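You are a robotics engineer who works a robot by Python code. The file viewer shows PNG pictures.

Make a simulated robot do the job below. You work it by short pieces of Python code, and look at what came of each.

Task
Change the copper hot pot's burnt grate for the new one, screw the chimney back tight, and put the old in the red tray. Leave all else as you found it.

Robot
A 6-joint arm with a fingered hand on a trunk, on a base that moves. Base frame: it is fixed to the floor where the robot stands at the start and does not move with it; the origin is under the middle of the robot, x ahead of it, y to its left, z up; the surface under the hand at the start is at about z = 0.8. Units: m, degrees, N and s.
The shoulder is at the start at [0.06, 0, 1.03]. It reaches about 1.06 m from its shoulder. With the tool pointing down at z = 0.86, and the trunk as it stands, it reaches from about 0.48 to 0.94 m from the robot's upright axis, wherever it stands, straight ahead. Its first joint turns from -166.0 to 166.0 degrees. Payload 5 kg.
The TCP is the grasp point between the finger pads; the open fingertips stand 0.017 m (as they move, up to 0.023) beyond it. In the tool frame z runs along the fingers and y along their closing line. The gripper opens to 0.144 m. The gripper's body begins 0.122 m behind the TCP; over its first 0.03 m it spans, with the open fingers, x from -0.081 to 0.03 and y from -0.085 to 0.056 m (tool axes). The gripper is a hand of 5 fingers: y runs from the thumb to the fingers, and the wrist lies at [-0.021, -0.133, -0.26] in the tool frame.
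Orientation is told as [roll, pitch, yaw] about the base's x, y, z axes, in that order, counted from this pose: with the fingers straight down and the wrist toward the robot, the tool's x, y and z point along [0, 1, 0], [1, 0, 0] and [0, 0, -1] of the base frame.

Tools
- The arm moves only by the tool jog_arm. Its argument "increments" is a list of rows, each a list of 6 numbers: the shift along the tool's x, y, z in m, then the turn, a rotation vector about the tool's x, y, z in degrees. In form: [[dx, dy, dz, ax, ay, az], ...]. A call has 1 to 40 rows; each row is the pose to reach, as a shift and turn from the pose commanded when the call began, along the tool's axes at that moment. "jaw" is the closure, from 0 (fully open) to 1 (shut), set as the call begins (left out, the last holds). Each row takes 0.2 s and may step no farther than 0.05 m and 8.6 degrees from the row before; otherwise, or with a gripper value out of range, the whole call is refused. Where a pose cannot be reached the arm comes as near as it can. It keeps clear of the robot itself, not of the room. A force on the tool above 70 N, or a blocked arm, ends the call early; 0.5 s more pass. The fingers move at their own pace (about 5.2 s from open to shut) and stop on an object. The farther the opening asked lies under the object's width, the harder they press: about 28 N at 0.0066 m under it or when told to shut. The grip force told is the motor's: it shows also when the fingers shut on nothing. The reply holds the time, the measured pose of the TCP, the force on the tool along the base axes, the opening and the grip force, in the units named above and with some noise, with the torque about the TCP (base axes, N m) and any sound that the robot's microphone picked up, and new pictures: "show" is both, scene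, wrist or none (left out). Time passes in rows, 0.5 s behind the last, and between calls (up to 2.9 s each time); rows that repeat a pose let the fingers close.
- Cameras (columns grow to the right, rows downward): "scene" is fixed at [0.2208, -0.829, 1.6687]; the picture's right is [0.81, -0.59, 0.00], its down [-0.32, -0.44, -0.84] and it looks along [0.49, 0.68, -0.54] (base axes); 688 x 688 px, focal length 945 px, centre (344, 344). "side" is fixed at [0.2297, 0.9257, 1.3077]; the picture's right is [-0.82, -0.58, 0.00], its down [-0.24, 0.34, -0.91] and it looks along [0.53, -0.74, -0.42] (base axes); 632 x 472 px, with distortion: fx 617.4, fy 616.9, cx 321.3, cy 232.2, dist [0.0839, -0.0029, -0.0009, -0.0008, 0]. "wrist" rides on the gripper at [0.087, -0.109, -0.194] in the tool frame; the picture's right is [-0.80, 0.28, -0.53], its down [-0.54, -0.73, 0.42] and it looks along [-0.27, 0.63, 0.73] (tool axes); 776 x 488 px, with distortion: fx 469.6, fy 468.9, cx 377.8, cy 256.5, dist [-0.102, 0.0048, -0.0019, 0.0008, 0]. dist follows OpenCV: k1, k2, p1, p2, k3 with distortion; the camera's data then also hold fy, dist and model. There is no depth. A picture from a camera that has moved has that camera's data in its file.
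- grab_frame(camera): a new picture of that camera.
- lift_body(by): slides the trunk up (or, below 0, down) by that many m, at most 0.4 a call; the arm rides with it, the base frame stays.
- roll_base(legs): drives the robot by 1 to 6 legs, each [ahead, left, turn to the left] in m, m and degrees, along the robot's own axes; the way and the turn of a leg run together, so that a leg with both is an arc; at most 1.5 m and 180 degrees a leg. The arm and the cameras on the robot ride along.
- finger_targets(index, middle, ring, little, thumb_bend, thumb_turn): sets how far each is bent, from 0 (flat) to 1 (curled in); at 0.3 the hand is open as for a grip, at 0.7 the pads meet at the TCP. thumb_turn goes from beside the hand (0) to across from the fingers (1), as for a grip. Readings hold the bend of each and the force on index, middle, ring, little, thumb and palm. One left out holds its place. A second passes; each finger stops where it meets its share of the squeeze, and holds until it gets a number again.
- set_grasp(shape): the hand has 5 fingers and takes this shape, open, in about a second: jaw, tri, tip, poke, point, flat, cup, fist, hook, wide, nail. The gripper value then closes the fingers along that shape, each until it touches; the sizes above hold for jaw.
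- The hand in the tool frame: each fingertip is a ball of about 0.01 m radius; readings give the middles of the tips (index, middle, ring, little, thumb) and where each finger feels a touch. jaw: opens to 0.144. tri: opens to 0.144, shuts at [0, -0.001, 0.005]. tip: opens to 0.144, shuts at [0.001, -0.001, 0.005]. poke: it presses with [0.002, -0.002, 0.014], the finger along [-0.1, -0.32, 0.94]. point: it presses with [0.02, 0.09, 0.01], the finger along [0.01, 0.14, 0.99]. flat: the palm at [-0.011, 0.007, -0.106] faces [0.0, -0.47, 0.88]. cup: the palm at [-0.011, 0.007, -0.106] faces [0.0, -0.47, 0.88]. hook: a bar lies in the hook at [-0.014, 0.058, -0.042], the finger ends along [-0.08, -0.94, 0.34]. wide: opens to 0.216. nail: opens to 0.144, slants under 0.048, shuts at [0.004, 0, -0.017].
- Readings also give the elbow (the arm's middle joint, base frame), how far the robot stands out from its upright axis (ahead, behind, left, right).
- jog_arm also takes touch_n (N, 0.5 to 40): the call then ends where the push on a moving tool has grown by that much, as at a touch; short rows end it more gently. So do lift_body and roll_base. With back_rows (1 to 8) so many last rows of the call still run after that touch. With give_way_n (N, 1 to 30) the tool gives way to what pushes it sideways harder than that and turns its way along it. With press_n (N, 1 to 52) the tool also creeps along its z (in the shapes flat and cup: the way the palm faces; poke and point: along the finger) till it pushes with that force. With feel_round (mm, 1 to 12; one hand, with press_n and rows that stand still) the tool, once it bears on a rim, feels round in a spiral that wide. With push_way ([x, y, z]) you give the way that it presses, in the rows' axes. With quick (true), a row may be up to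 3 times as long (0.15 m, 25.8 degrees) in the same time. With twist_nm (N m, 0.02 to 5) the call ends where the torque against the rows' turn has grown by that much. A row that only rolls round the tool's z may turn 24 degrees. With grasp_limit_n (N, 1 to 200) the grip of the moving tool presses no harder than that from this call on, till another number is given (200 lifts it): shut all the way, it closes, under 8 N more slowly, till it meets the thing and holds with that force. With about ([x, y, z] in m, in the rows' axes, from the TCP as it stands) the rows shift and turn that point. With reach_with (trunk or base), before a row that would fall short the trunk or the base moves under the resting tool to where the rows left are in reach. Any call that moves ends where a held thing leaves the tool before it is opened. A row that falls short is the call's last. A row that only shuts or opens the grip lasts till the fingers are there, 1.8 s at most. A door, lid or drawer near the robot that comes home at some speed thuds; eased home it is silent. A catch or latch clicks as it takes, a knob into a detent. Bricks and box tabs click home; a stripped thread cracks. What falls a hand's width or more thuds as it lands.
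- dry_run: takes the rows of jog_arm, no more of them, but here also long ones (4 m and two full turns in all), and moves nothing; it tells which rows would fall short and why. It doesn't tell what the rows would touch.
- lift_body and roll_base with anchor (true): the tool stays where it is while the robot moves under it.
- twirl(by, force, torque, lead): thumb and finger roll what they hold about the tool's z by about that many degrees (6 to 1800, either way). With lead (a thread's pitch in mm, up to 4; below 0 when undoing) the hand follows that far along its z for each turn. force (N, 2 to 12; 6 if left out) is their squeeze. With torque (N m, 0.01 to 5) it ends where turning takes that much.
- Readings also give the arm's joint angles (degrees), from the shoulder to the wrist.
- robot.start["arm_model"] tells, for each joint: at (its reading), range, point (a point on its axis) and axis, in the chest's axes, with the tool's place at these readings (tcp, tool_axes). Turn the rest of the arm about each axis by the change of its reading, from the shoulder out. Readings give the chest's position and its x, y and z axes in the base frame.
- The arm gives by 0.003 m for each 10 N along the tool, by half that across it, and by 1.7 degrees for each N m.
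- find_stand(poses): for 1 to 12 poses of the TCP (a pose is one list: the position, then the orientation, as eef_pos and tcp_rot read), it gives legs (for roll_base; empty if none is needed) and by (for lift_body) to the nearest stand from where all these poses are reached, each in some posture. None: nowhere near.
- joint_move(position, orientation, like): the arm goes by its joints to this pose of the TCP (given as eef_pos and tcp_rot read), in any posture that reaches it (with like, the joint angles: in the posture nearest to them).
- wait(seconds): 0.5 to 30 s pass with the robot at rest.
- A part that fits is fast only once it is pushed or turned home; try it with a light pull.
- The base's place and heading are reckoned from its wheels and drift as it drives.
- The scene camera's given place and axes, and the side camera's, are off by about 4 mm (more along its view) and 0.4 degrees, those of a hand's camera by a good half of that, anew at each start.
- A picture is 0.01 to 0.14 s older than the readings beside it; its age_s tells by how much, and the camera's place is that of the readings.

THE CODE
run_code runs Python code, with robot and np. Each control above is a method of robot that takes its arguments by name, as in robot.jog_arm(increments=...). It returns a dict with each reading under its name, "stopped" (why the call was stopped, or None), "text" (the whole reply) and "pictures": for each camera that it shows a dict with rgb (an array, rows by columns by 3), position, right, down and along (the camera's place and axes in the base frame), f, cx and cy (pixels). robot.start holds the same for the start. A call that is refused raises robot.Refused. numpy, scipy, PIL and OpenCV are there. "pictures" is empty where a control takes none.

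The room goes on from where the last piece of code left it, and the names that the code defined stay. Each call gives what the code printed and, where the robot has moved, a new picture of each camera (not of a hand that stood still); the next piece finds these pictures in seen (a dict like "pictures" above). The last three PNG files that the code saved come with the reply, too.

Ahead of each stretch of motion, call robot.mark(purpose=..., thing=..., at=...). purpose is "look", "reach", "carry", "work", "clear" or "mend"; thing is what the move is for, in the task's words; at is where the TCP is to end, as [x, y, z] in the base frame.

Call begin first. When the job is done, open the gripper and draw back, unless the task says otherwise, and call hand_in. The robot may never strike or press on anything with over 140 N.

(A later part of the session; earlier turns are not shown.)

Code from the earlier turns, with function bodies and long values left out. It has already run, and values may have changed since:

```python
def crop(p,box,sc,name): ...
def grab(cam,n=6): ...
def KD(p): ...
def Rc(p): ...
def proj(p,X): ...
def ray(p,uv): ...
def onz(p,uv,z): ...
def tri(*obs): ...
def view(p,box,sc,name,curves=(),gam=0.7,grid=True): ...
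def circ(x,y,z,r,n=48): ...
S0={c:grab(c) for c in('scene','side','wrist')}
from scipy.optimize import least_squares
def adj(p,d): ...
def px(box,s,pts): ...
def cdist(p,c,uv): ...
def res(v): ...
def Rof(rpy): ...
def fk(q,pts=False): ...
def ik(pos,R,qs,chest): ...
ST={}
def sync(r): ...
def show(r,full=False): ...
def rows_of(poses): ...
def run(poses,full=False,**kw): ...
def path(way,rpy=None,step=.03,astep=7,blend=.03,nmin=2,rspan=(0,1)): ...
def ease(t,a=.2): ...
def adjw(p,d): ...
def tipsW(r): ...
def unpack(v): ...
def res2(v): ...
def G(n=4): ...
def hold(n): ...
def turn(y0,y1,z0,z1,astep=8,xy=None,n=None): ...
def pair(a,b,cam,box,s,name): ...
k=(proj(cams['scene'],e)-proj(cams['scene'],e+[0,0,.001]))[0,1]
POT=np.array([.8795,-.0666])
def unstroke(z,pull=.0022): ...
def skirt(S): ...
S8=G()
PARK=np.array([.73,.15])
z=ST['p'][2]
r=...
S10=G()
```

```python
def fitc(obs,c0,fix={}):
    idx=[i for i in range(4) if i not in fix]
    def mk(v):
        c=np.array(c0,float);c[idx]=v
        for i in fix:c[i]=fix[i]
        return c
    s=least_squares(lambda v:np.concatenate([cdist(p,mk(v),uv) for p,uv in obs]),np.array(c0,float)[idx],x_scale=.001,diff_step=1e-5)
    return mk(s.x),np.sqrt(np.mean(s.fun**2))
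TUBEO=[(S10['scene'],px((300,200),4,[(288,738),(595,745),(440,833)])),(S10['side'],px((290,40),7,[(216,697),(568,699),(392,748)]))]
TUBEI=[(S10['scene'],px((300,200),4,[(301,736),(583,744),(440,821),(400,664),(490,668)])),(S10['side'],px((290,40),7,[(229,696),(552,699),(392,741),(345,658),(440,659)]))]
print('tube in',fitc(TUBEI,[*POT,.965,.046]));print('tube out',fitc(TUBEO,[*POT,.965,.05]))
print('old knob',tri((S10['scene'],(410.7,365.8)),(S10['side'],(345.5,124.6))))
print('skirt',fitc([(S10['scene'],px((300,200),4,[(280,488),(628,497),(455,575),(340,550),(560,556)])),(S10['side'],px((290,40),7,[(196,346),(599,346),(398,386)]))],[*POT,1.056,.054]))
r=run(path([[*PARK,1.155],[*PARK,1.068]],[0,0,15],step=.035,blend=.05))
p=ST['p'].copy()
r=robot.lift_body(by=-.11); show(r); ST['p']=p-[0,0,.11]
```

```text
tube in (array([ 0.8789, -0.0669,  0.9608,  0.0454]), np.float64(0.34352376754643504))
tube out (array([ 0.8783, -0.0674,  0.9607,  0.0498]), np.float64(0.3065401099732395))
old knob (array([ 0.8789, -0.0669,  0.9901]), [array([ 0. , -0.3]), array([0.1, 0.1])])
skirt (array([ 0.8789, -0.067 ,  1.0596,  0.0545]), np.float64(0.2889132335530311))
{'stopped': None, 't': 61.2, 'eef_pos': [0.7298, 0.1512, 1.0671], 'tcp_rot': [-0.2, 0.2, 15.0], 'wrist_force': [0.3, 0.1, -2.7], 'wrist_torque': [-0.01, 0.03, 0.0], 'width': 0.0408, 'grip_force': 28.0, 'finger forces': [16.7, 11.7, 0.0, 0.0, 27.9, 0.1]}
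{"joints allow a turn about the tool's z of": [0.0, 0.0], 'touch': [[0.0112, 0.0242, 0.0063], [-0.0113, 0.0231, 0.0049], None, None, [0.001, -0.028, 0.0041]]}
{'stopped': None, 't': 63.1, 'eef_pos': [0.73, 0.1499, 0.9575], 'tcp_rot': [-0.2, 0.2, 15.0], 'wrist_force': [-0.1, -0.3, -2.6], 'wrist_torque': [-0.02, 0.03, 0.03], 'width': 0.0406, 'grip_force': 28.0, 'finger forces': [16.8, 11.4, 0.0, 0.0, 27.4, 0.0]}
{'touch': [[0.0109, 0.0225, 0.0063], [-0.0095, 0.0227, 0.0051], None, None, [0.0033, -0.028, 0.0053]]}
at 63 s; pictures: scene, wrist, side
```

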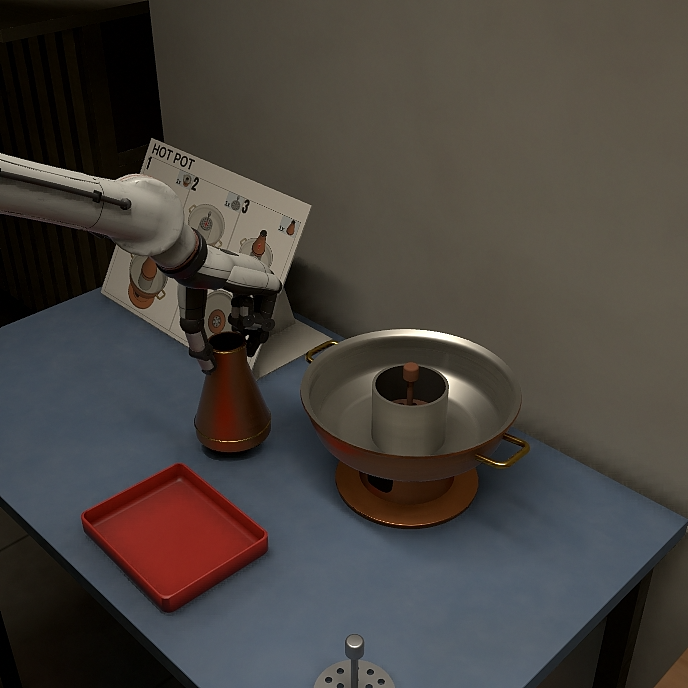

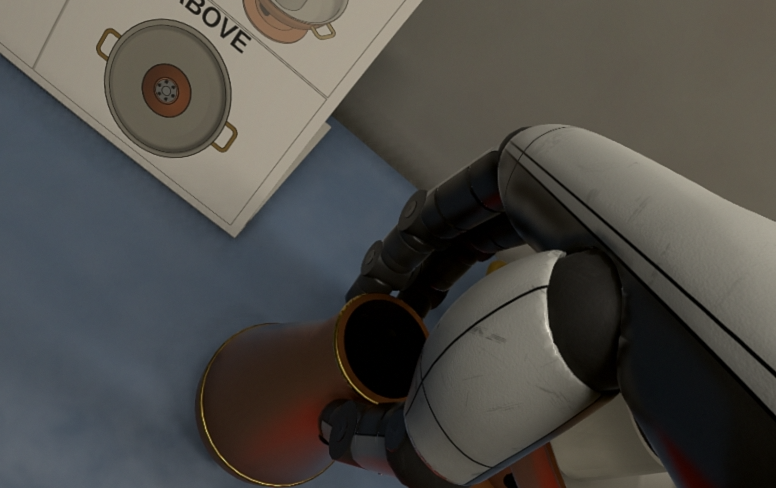

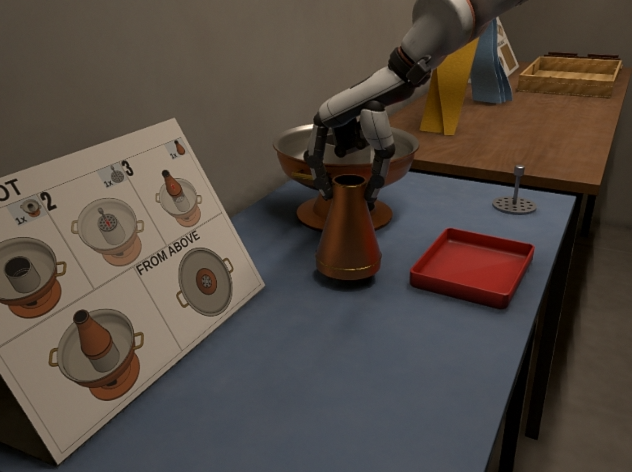

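```python
def down(zs,xy=None):
    xy=ST['p'][:2] if xy is None else xy
    return [(np.r_[xy,z],ST['R'].copy()) for z in zs]
r=run(down([.953,.948,.944]+list(np.arange(.942,.927,-.0015))),touch_n=3,full=True)
```

```text
t: 65.8
eef_pos: [0.7309, 0.1507, 0.9318]
tcp_rot: [-0.2, 0.3, 15.0]
wrist_force: [-0.1, -1.5, -1.6]
wrist_torque: [-0.03, 0.0, -0.01]
width: 0.0402
grip_force: 28.1
shape: tri
bend: [0.58, 0.59, 1.0, 1.0, 0.56, 1.0]
finger forces: [15.9, 12.7, 0.1, 0.1, 27.9, 0.0]
fingertips: [[0.013, 0.0298, 0.0065], [-0.0116, 0.03, 0.0049], [-0.0361, -0.0067, -0.0924], [-0.0527, -0.0077, -0.1003], [-0.0001, -0.0361, 0.0029]]
touch: [[0.0111, 0.0229, 0.0057], [-0.0097, 0.0234, 0.004], -, -, [0.0016, -0.0285, 0.0042]]
joint angles: [-11.6, 11.3, 0.0, 110.9, -1.1, 24.4, -13.7]
elbow: [0.2436, 0.0228, 1.3778]
joints allow a turn about the tool's z of: [0.0, 0.0]
trunk travel left (down, up): [-0.45, 0.14]
robot x, y, heading: [0.0819, -0.0001, 0.1]
stands out: [0.737, 0.319, 0.319, 0.319]
chest position: [0.0812, 0.0001, 1.0405]
chest axes: [[1.0, -0.0002, -0.0011], [0.0002, 1.0, -0.0007], [0.0011, 0.0007, 1.0]]
stopped in row 11: the force on the tool changed by as much as was asked; the commanded pose now lies on the row's line, as far along as the tool got
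at 66 s; pictures: scene, wrist, side
```

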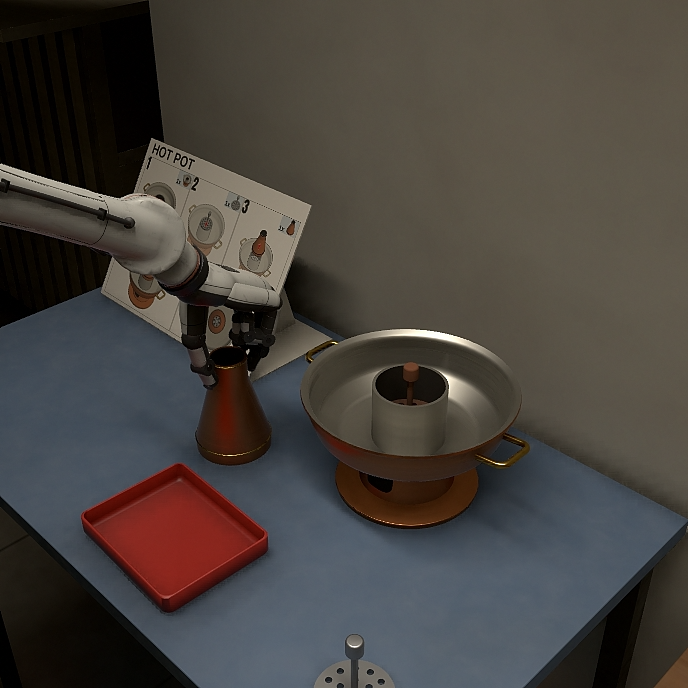

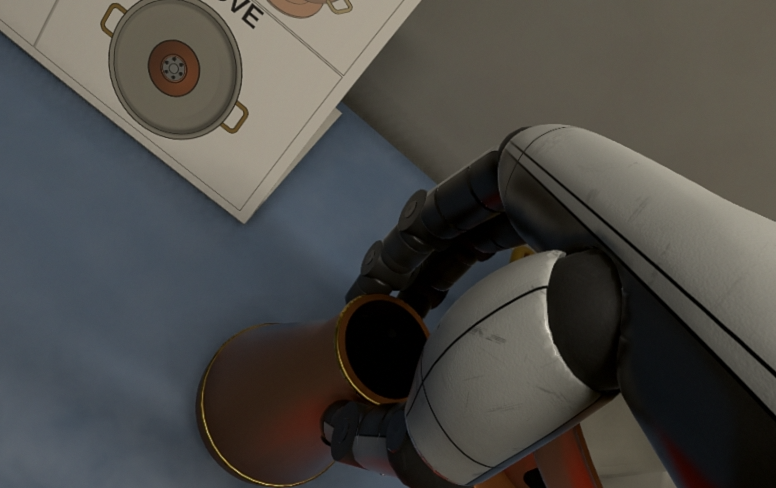

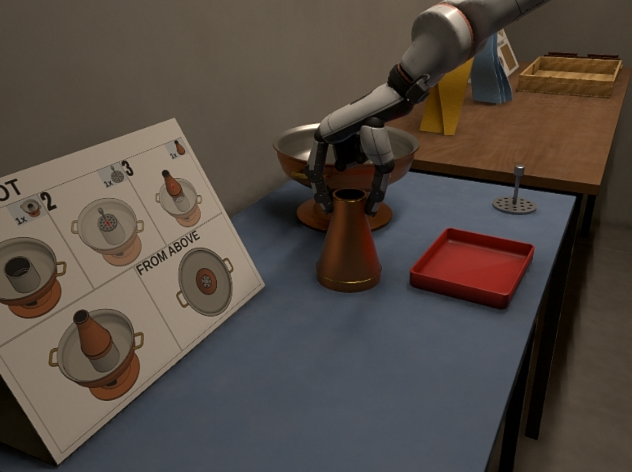

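```python
ST['p']=np.r_[PARK,.9322]; ST['R']=Rof([0,0,15])
robot.mark(purpose='clear',thing='chimney',at=[*PARK,1.0])
r=run(hold(1),jaw=.5)
robot.mark(purpose='reach',thing='burnt grate',at=[*POT,.986])
r=run(path([[*PARK,1.03],[*POT,1.04],[*POT,1.022]],[0,0,0],step=.035,blend=.04,rspan=(.2,.95)),full=True)
S11=G(); S11['r']=r
OLD=np.array([.8789,-.0669])
view(S11['wrist'],(200,230,480,488),4,'a.png',[circ(*OLD,.990,.01,24),circ(*OLD,.972,.01,24),circ(*OLD,.9608,.0465),circ(*OLD,.9608,.0498),circ(*OLD,.906,.0448)])
view(S11['scene'],(180,330,290,480),7,'b.png');view(S11['side'],(300,175,400,305),8,'c.png')
```

```text
{'stopped': None, 't': 67.5, 'eef_pos': [0.7313, 0.1506, 0.9318], 'tcp_rot': [-0.2, 0.2, 15.0], 'wrist_force': [0.1, -0.5, 0.1], 'wrist_torque': [0.03, -0.02, -0.03], 'width': 0.071, 'grip_force': 0.1, 'finger forces': [0.0, 0.1, 0.0, 0.0, 0.0, 0.1]}
{"joints allow a turn about the tool's z of": [0.0, 0.0], 'mean force': [-0.18, -0.17, -0.29]}
t: 71.2
eef_pos: [0.8809, -0.0661, 1.023]
tcp_rot: [-0.1, 0.4, 0.3]
wrist_force: [0.0, 0.0, -0.8]
wrist_torque: [-0.02, 0.0, 0.0]
width: 0.071
grip_force: 0.1
shape: tri
bend: [0.5, 0.5, 0.95, 0.96, 0.51, 1.0]
finger forces: [0.0, 0.0, 0.1, 0.1, 0.0, 0.1]
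fingertips: [[0.0112, 0.0456, 0.0061], [-0.0126, 0.0464, 0.0056], [-0.0361, -0.0097, -0.0796], [-0.0521, -0.012, -0.0883], [-0.0002, -0.0479, 0.006]]
joint angles: [8.2, 28.7, 0.0, 73.3, -5.1, 48.7, -25.3]
elbow: [0.3408, -0.0301, 1.3332]
joints allow a turn about the tool's z of: [90.0, -60.0]
trunk travel left (down, up): [-0.45, 0.14]
robot x, y, heading: [0.0819, -0.0001, 0.1]
stands out: [0.895, 0.319, 0.319, 0.319]
chest position: [0.0819, 0.0012, 1.0412]
chest axes: [[1.0, -0.0002, -0.0015], [0.0002, 1.0, -0.0002], [0.0015, 0.0002, 1.0]]
at 71 s; pictures: scene, wrist, side, a.png, b.png, c.png
```

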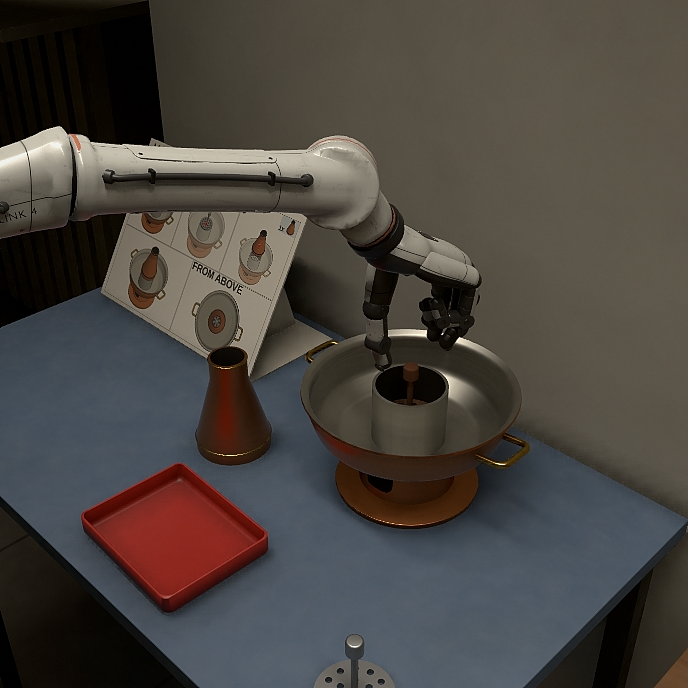

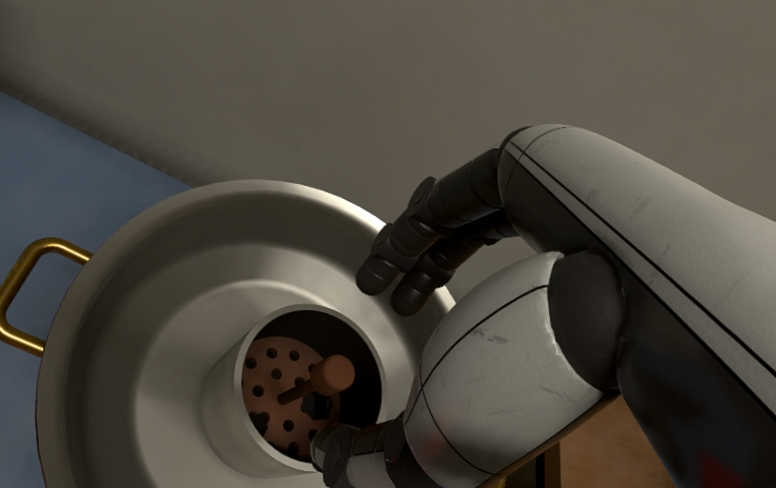

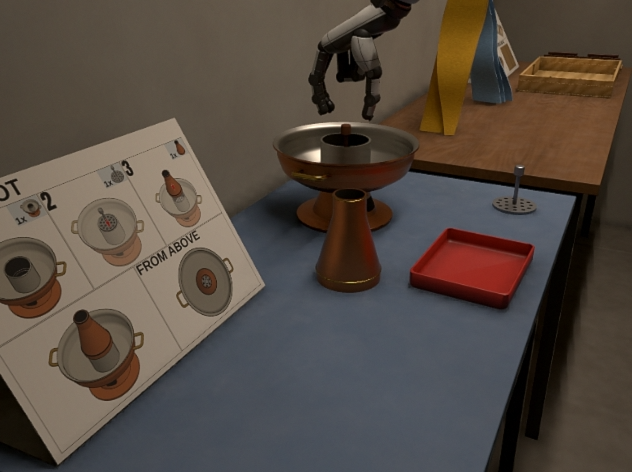

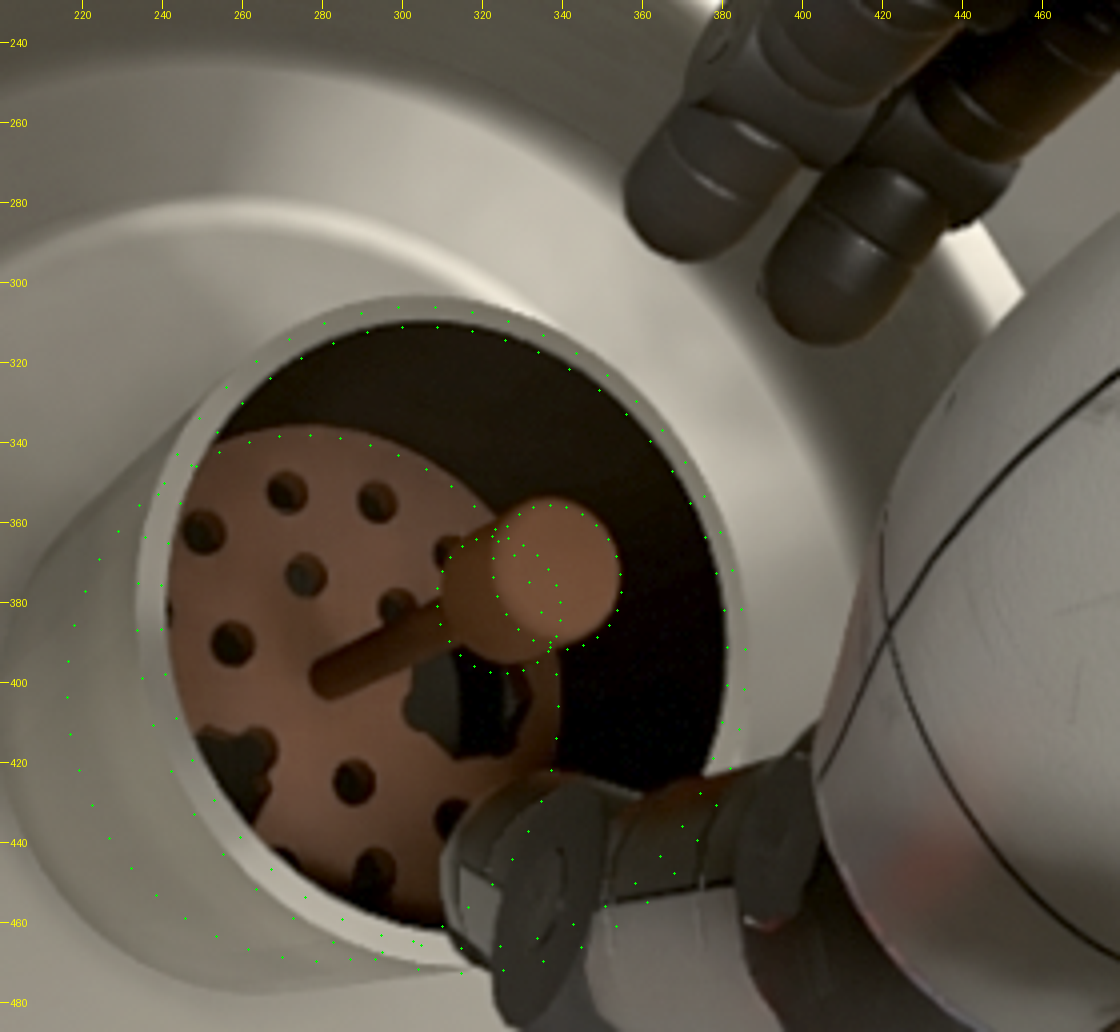

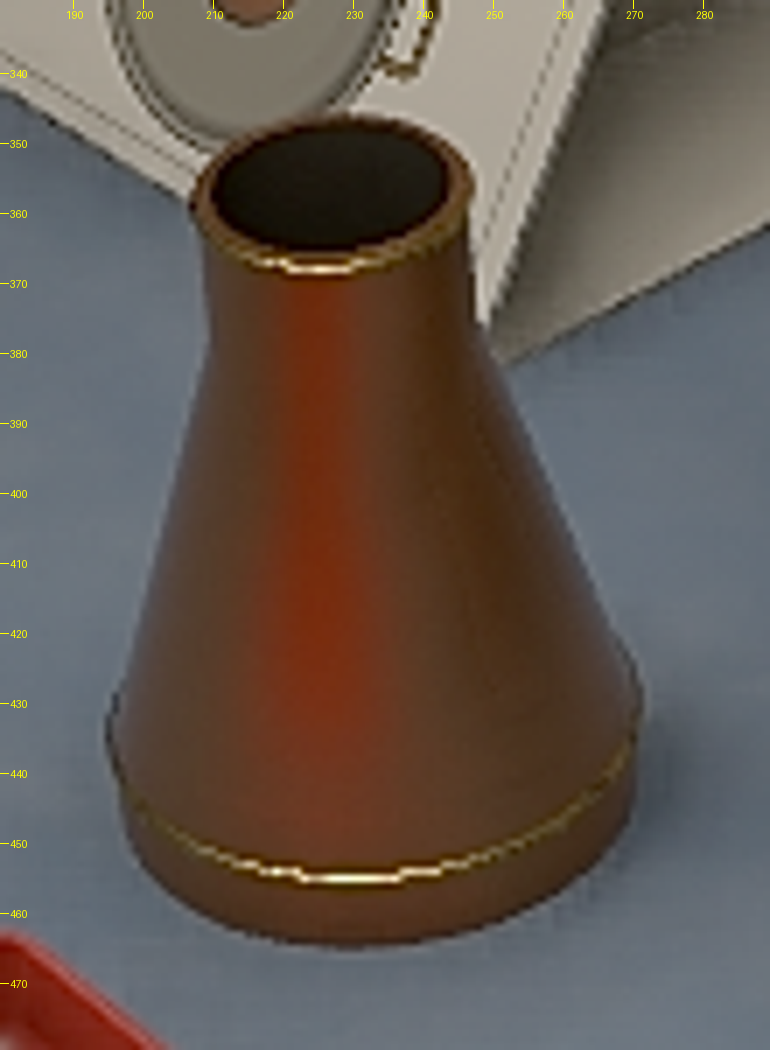

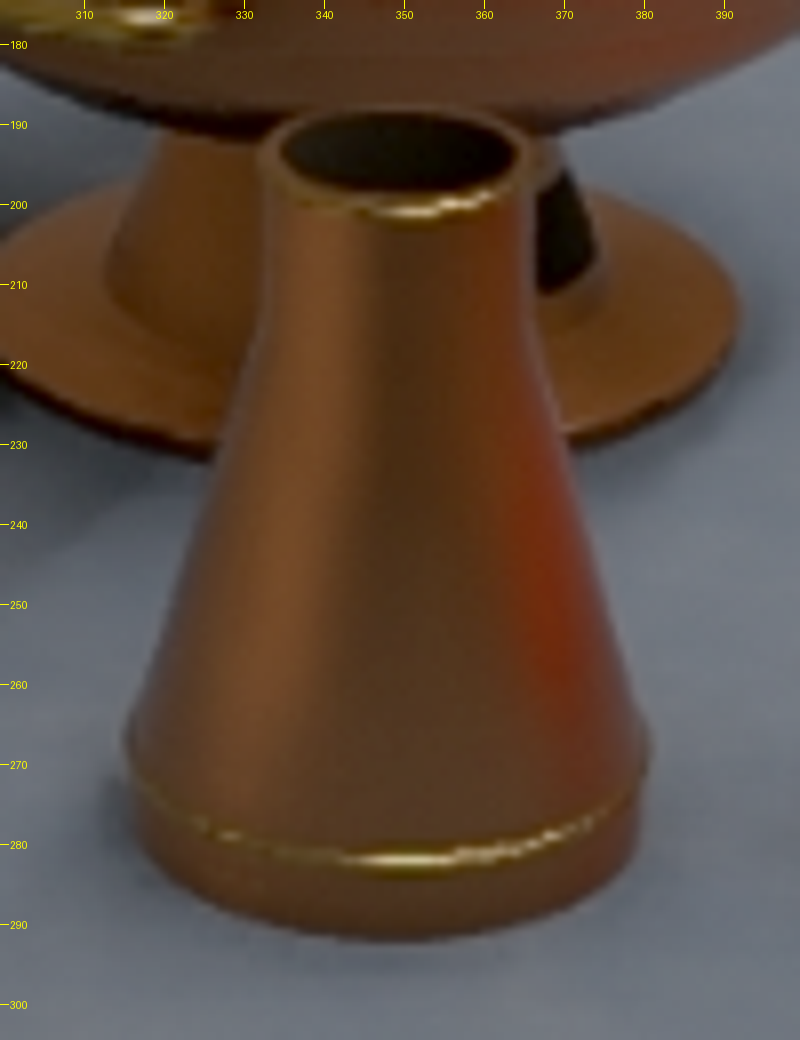

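```python
r=run(path([[.8772,-.0665,1.005],[.8772,-.0665,.9845]],step=.012,blend=.01)+[(np.array([.8772,-.0665,.9845]),ST['R'])],jaw=.74)
r=run(hold(1),jaw=1,grasp_limit_n=14,full=True)
S12=G(); S12['r']=r
view(S12['wrist'],(230,230,480,488),4,'a.png')
view(S12['scene'],(350,310,480,440),7,'b.png');view(S12['side'],(300,85,400,175),8,'c.png')
```

```text
{'stopped': None, 't': 72.4, 'eef_pos': [0.8782, -0.0659, 0.9843], 'tcp_rot': [-0.1, 0.4, 0.3], 'wrist_force': [0.8, 0.3, 0.1], 'wrist_torque': [0.01, 0.0, -0.03], 'width': 0.0351, 'grip_force': 0.2, 'finger forces': [0.1, 0.0, 0.0, 0.0, 0.0, 0.0]}
{"joints allow a turn about the tool's z of": [90.0, -70.0]}
t: 74.1
eef_pos: [0.8779, -0.0656, 0.9845]
tcp_rot: [0.0, 0.3, 0.2]
wrist_force: [-0.3, 1.2, 1.6]
mean force: [0.05, 0.25, 0.19]
wrist_torque: [0.07, -0.01, 0.0]
width: 0.0061
grip_force: 9.3
shape: tri
bend: [0.67, 0.68, 0.98, 0.99, 0.68, 1.0]
finger forces: [6.5, 3.9, 0.0, 0.1, 10.2, 0.1]
fingertips: [[0.0119, 0.0141, 0.0063], [-0.0126, 0.0137, 0.006], [-0.0349, -0.0094, -0.0853], [-0.051, -0.0097, -0.0935], [-0.0007, -0.0158, 0.0053]]
touch: [[0.0068, 0.0093, 0.0077], [-0.0075, 0.0082, 0.0064], -, -, [0.0001, -0.0087, 0.0053]]
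joint angles: [8.3, 29.3, 0.0, 77.7, -2.5, 42.8, -24.9]
elbow: [0.3452, -0.0299, 1.3305]
joints allow a turn about the tool's z of: [90.0, -70.0]
trunk travel left (down, up): [-0.45, 0.14]
robot x, y, heading: [0.0818, -0.0001, 0.1]
stands out: [0.87, 0.319, 0.319, 0.319]
chest position: [0.0818, 0.0012, 1.0412]
chest axes: [[1.0, -0.0002, -0.0014], [0.0002, 1.0, -0.0002], [0.0014, 0.0002, 1.0]]
at 74 s; pictures: scene, wrist, side, a.png, b.png, c.png
```

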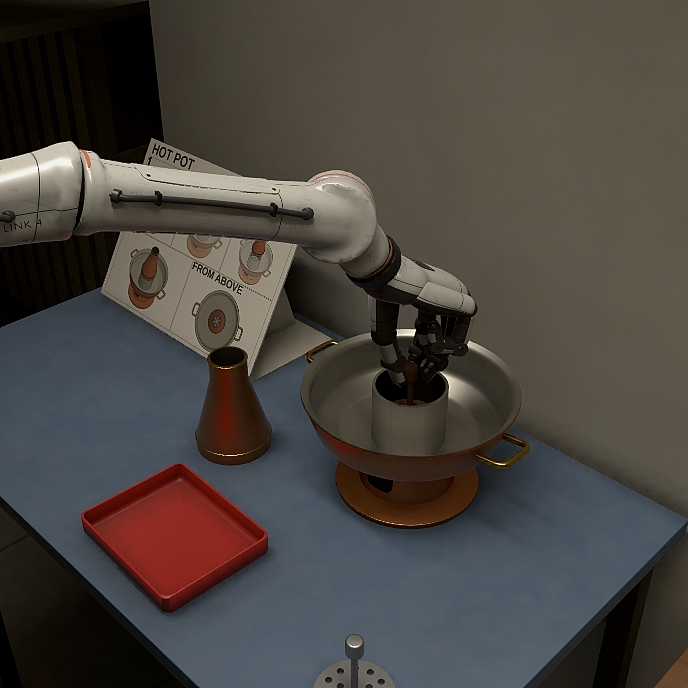

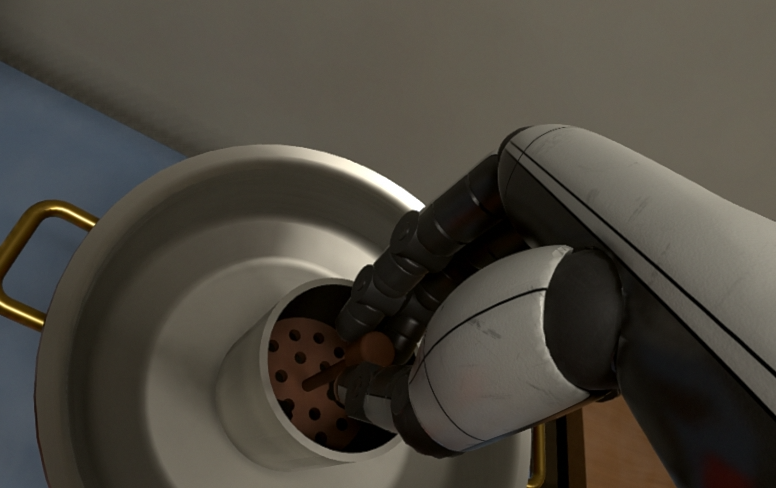

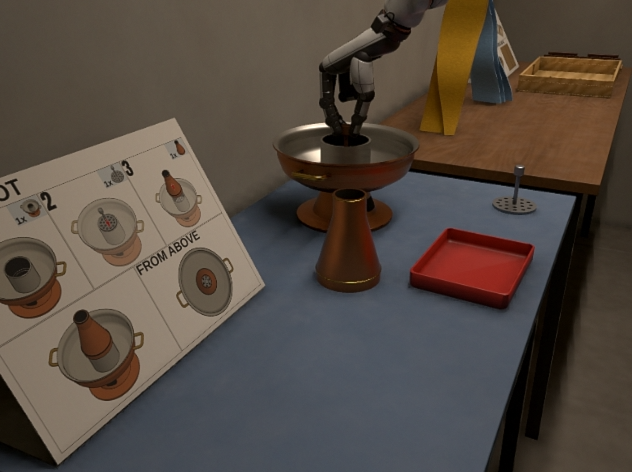

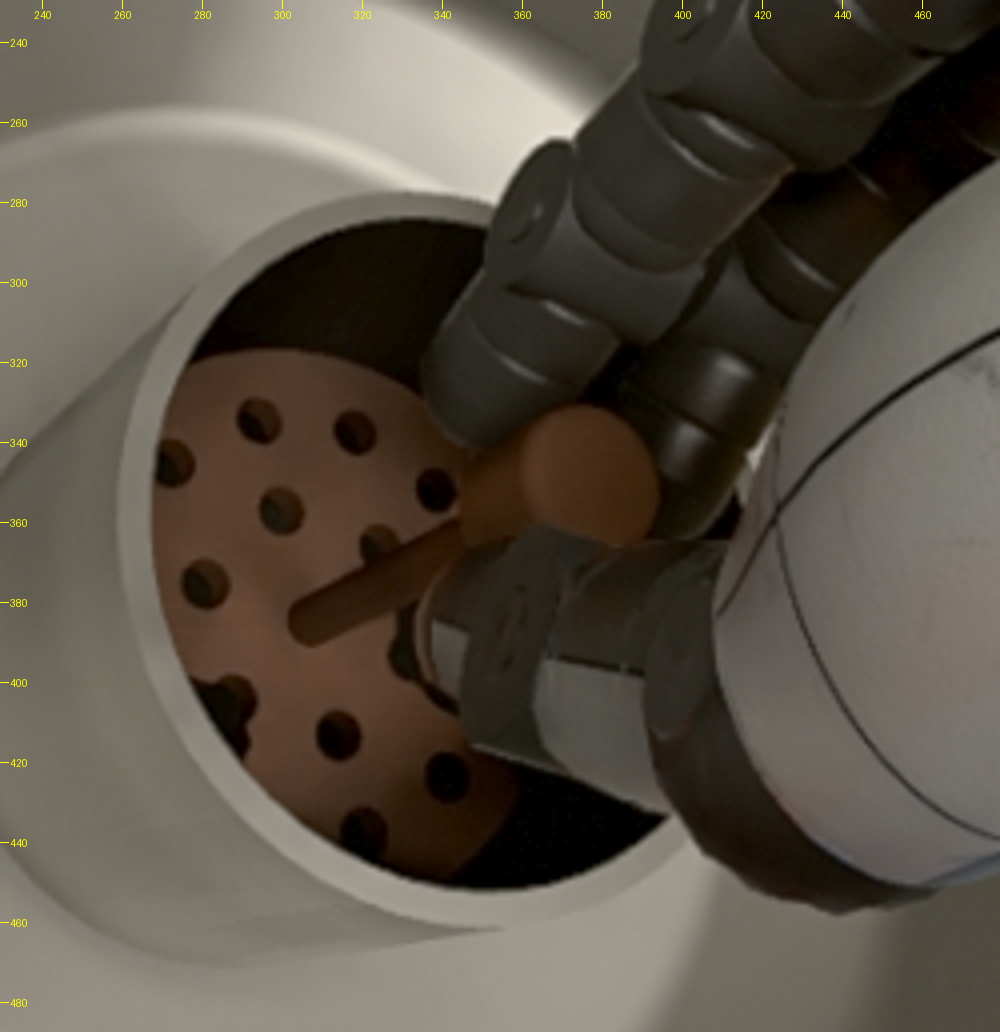

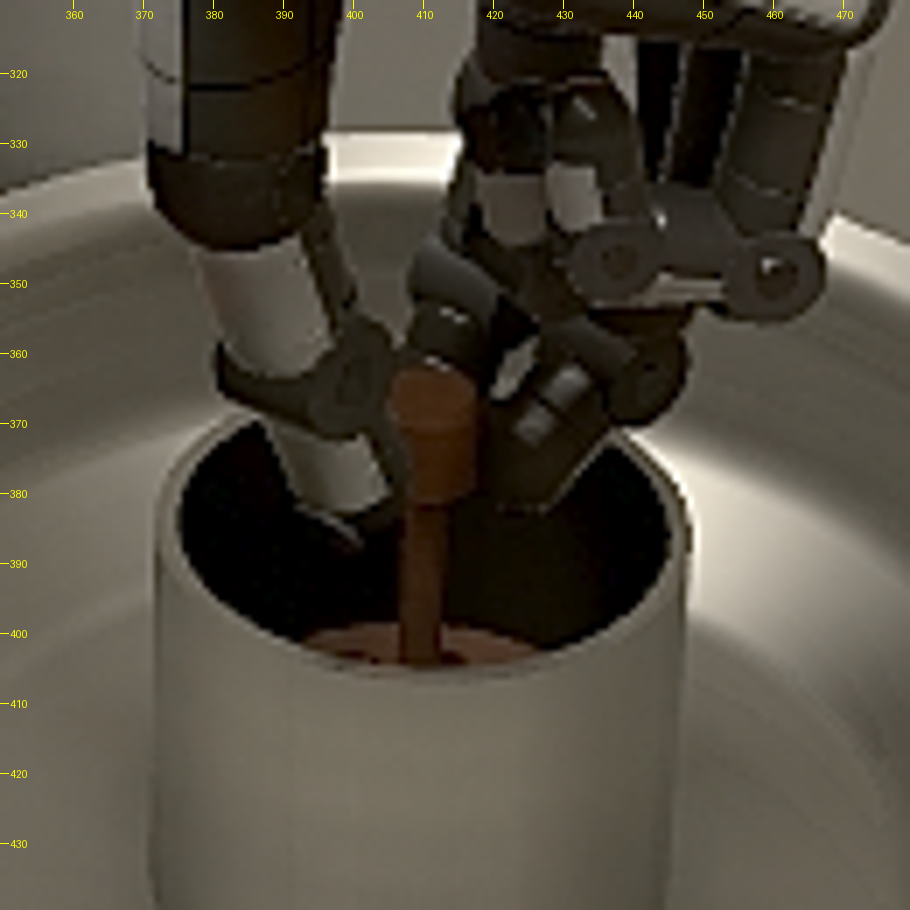

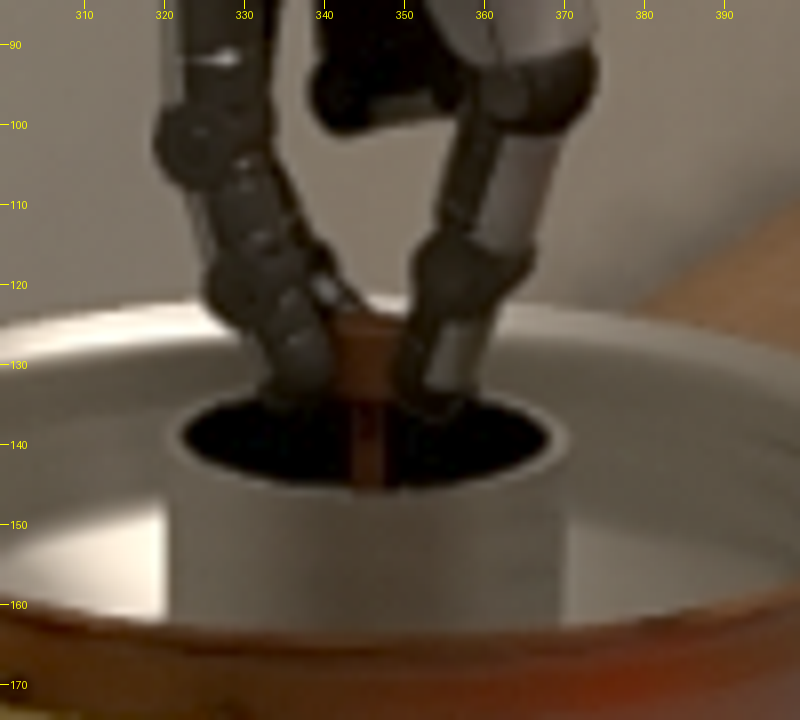

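```python
TRAY=np.array([.572,.014])
robot.mark(purpose='carry',thing='burnt grate',at=[*TRAY,.887])
r=run(down(list(np.linspace(.9845,1.062,17)[1:])),touch_n=6,full=True)
S13=G(); S13['r']=r
view(S13['wrist'],(180,230,480,488),4,'a.png')
view(S13['scene'],(350,280,480,430),7,'b.png');view(S13['side'],(300,65,400,175),8,'c.png')
ps=path([[.86,-.063,1.075],[TRAY[0]+.003,TRAY[1],1.075],[*TRAY,.905]],step=.04,blend=.07)
print(len(ps),robot.dry_run(increments=rows_of(ps))['text'])
for p,R in ps: print(p,round(np.linalg.norm(p[:2]-POT)-.143-.045,3),round(p[2]-.083-.96,3))
```

```text
t: 77.8
eef_pos: [0.877, -0.0656, 1.0629]
tcp_rot: [0.0, 0.4, 0.3]
wrist_force: [0.3, -0.4, -2.5]
wrist_torque: [0.0, -0.01, 0.02]
width: 0.0053
grip_force: 13.6
shape: tri
bend: [0.67, 0.68, 1.0, 1.0, 0.68, 1.0]
finger forces: [9.3, 6.4, 0.0, 0.1, 12.9, 0.0]
fingertips: [[0.0132, 0.0142, 0.0071], [-0.0133, 0.0135, 0.005], [-0.036, -0.0055, -0.0929], [-0.0531, -0.0075, -0.1005], [0.0002, -0.0164, 0.0053]]
touch: [[0.0069, 0.0086, 0.0071], [-0.0068, 0.0094, 0.0061], -, -, [0.0009, -0.007, 0.0053]]
joint angles: [8.3, 27.6, 0.0, 69.5, -7.4, 54.6, -26.2]
elbow: [0.3326, -0.0285, 1.3345]
joints allow a turn about the tool's z of: [80.0, -50.0]
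trunk travel left (down, up): [-0.45, 0.14]
robot x, y, heading: [0.0819, -0.0001, 0.1]
stands out: [0.87, 0.319, 0.319, 0.319]
chest position: [0.0821, 0.0012, 1.0412]
chest axes: [[1.0, -0.0002, -0.0017], [0.0002, 1.0, -0.0001], [0.0017, 0.0001, 1.0]]
15 every row is in reach
fingertips at the last pose, as now bent (base frame): [[0.586, 0.028, 0.899], [0.586, 0.002, 0.901], [0.566, -0.021, 0.999], [0.565, -0.038, 1.006], [0.556, 0.015, 0.901]]
[ 0.8722 -0.0655  1.0658] -0.181 0.023
[ 0.855  -0.0614  1.0723] -0.163 0.029
[ 0.8242 -0.0533  1.0745] -0.131 0.032
[ 0.7872 -0.0433  1.075 ] -0.093 0.032
[ 0.7502 -0.0333  1.075 ] -0.055 0.032
[ 0.7133 -0.0234  1.075 ] -0.016 0.032
[ 0.6763 -0.0134  1.075 ] 0.022 0.032
[ 0.6393 -0.0034  1.0748] 0.06 0.032
[0.6036 0.0062 1.0664] 0.097 0.023
[0.5795 0.0126 1.0384] 0.122 -0.005
[0.5737 0.014  1.0008] 0.128 -0.042
[0.573  0.014  0.9625] 0.129 -0.081
[0.5725 0.014  0.9305] 0.129 -0.112
[0.5721 0.014  0.9114] 0.13 -0.132
[0.572 0.014 0.905] 0.13 -0.138
at 78 s; pictures: scene, wrist, side, a.png, b.png, c.png
```

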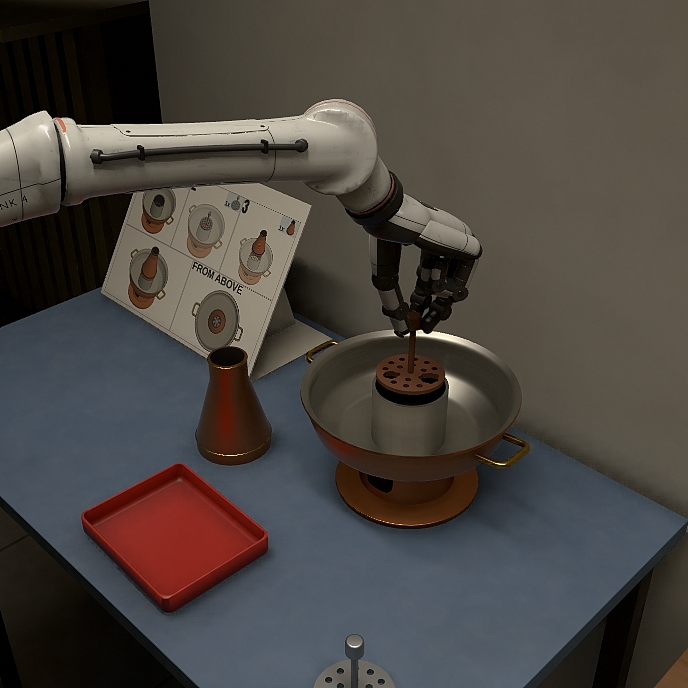

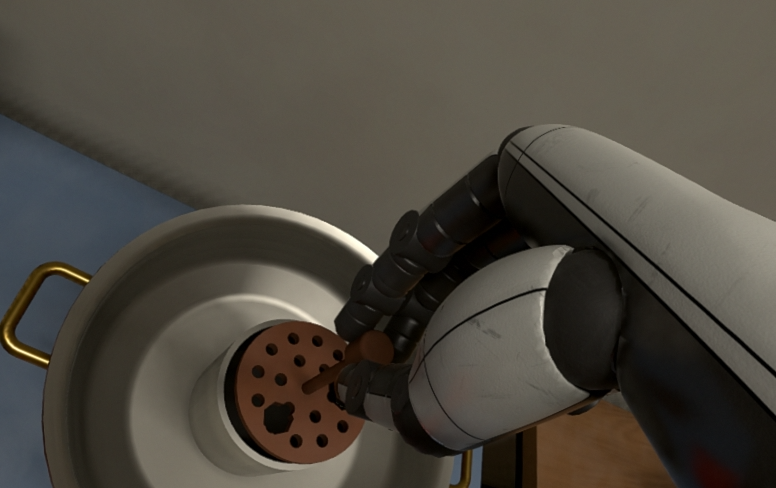

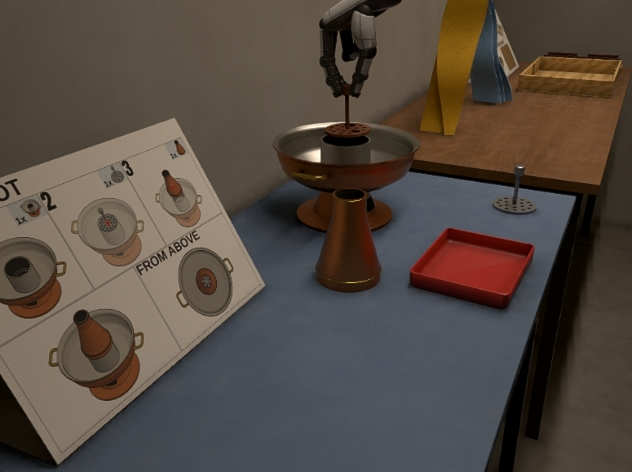

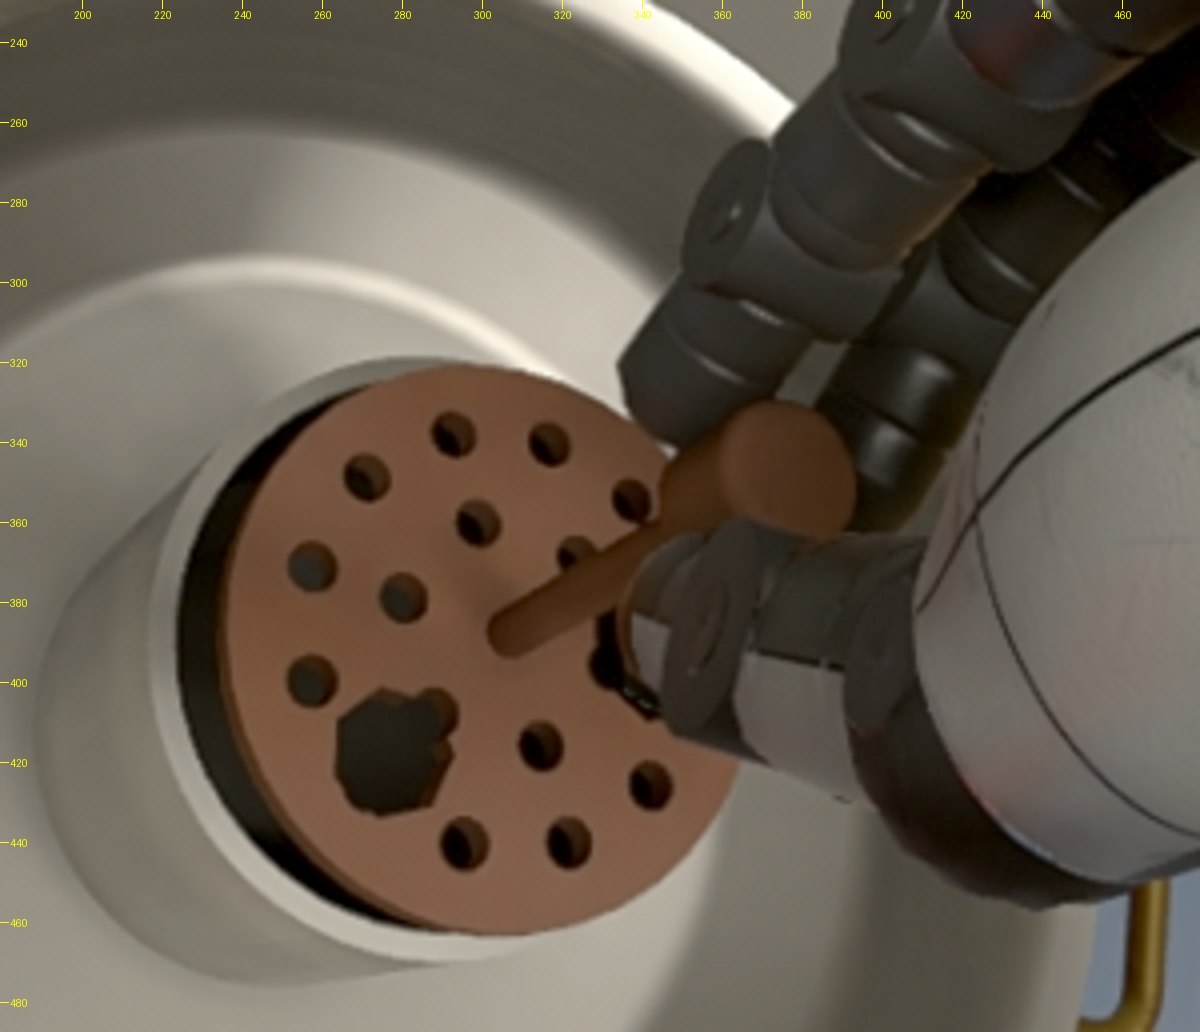

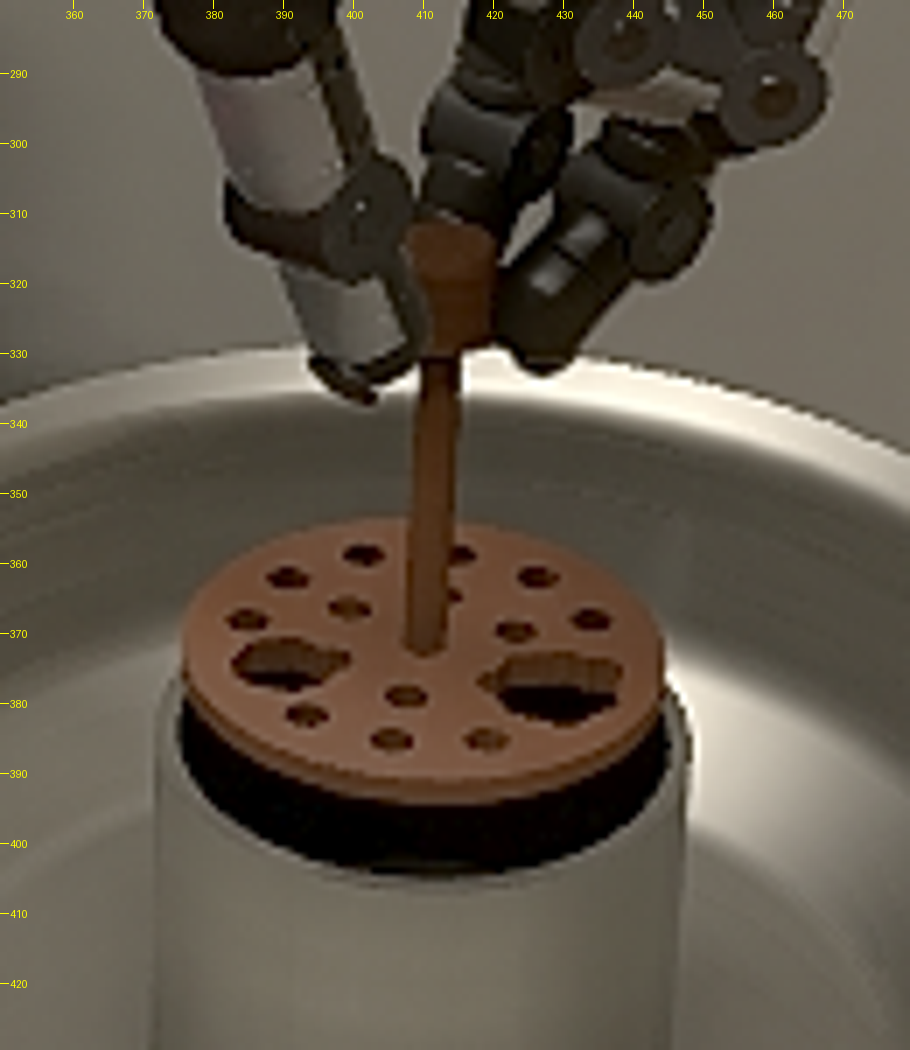

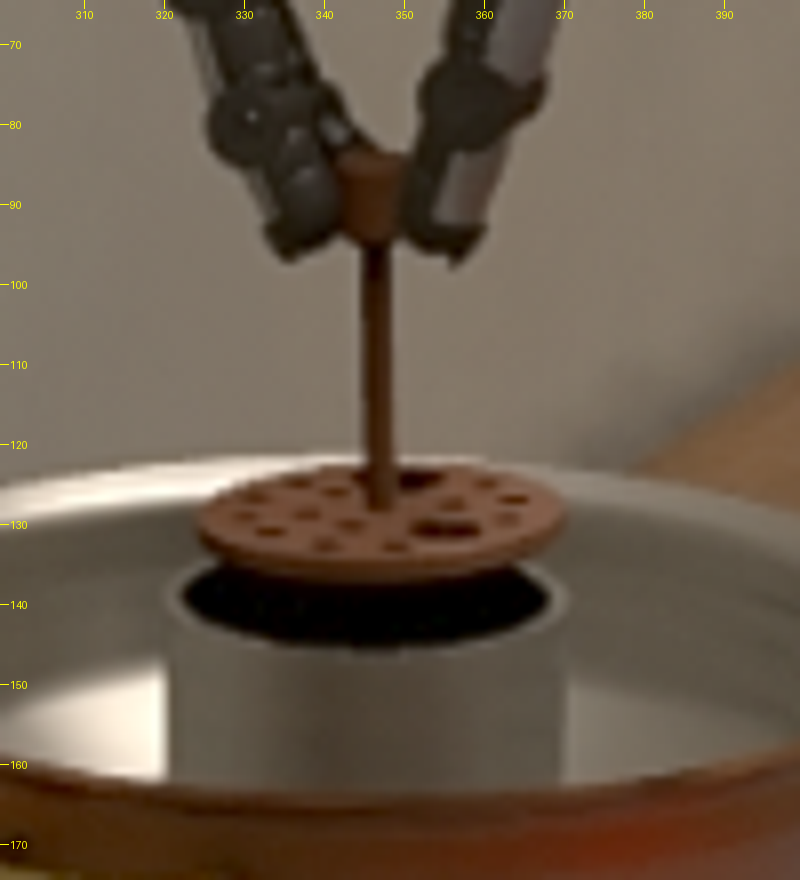

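```python
TRAY=np.array([.568,.014])
ps=path([[.86,-.063,1.075],[TRAY[0]+.003,TRAY[1],1.07],[*TRAY,.903]],step=.034,blend=.09)
t=robot.dry_run(increments=rows_of(ps+[(np.r_[TRAY,.88],ST['R'])]))['text'];print(t)
if t.startswith('every'):
    r=run(ps)
    if not r['stopped']:
        r=run(down([.899,.895]+list(np.arange(.893,.878,-.0015))),touch_n=2.5,full=True)
S14=G(); S14['r']=r
view(S14['scene'],(350,340,480,430),7,'b.png')
```

```text
every row is in reach
fingertips at the last pose, as now bent (base frame): [[0.582, 0.028, 0.874], [0.582, 0.002, 0.876], [0.562, -0.021, 0.974], [0.561, -0.038, 0.981], [0.552, 0.015, 0.876]]
{'stopped': None, 't': 82.4, 'eef_pos': [0.5686, 0.0143, 0.905], 'tcp_rot': [0.0, 0.1, 0.3], 'wrist_force': [1.3, -0.5, -3.3], 'wrist_torque': [0.03, 0.04, 0.02], 'width': 0.006, 'grip_force': 14.0, 'finger forces': [10.8, 6.1, 0.0, 0.1, 13.8, 0.0]}
{"joints allow a turn about the tool's z of": [0.0, 0.0], 'touch': [[0.0076, 0.0087, 0.0057], [-0.0076, 0.0097, 0.0066], None, None, [-0.0005, -0.0073, 0.0048]]}
t: 84.6
eef_pos: [0.568, 0.0145, 0.8891]
tcp_rot: [0.0, 0.1, 0.2]
wrist_force: [-0.4, 0.1, -2.0]
wrist_torque: [0.02, -0.03, -0.03]
width: 0.0061
grip_force: 13.9
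shape: tri
bend: [0.67, 0.68, 1.0, 1.0, 0.68, 1.0]
finger forces: [11.1, 6.2, 0.0, 0.1, 13.4, 0.1]
fingertips: [[0.0132, 0.013, 0.0067], [-0.0137, 0.0127, 0.0054], [-0.036, -0.0055, -0.0929], [-0.0531, -0.0075, -0.1005], [0.0002, -0.0164, 0.0053]]
touch: [[0.0064, 0.0093, 0.0062], [-0.0078, 0.009, 0.0063], -, -, [0.0004, -0.0083, 0.0057]]
joint angles: [1.6, -12.1, 0.0, 143.9, 2.4, 13.0, -10.3]
elbow: [0.1036, 0.0007, 1.3937]
joints allow a turn about the tool's z of: [0.0, 0.0]
trunk travel left (down, up): [-0.45, 0.14]
robot x, y, heading: [0.0819, -0.0001, 0.1]
stands out: [0.561, 0.319, 0.319, 0.319]
chest position: [0.081, -0.0002, 1.0396]
chest axes: [[1.0, -0.0002, -0.0004], [0.0002, 1.0, -0.0004], [0.0004, 0.0004, 1.0]]
stopped in row 9: the force on the tool changed by as much as was asked; the commanded pose now lies on the row's line, as far along as the tool got
at 85 s; pictures: scene, wrist, side, b.png
```

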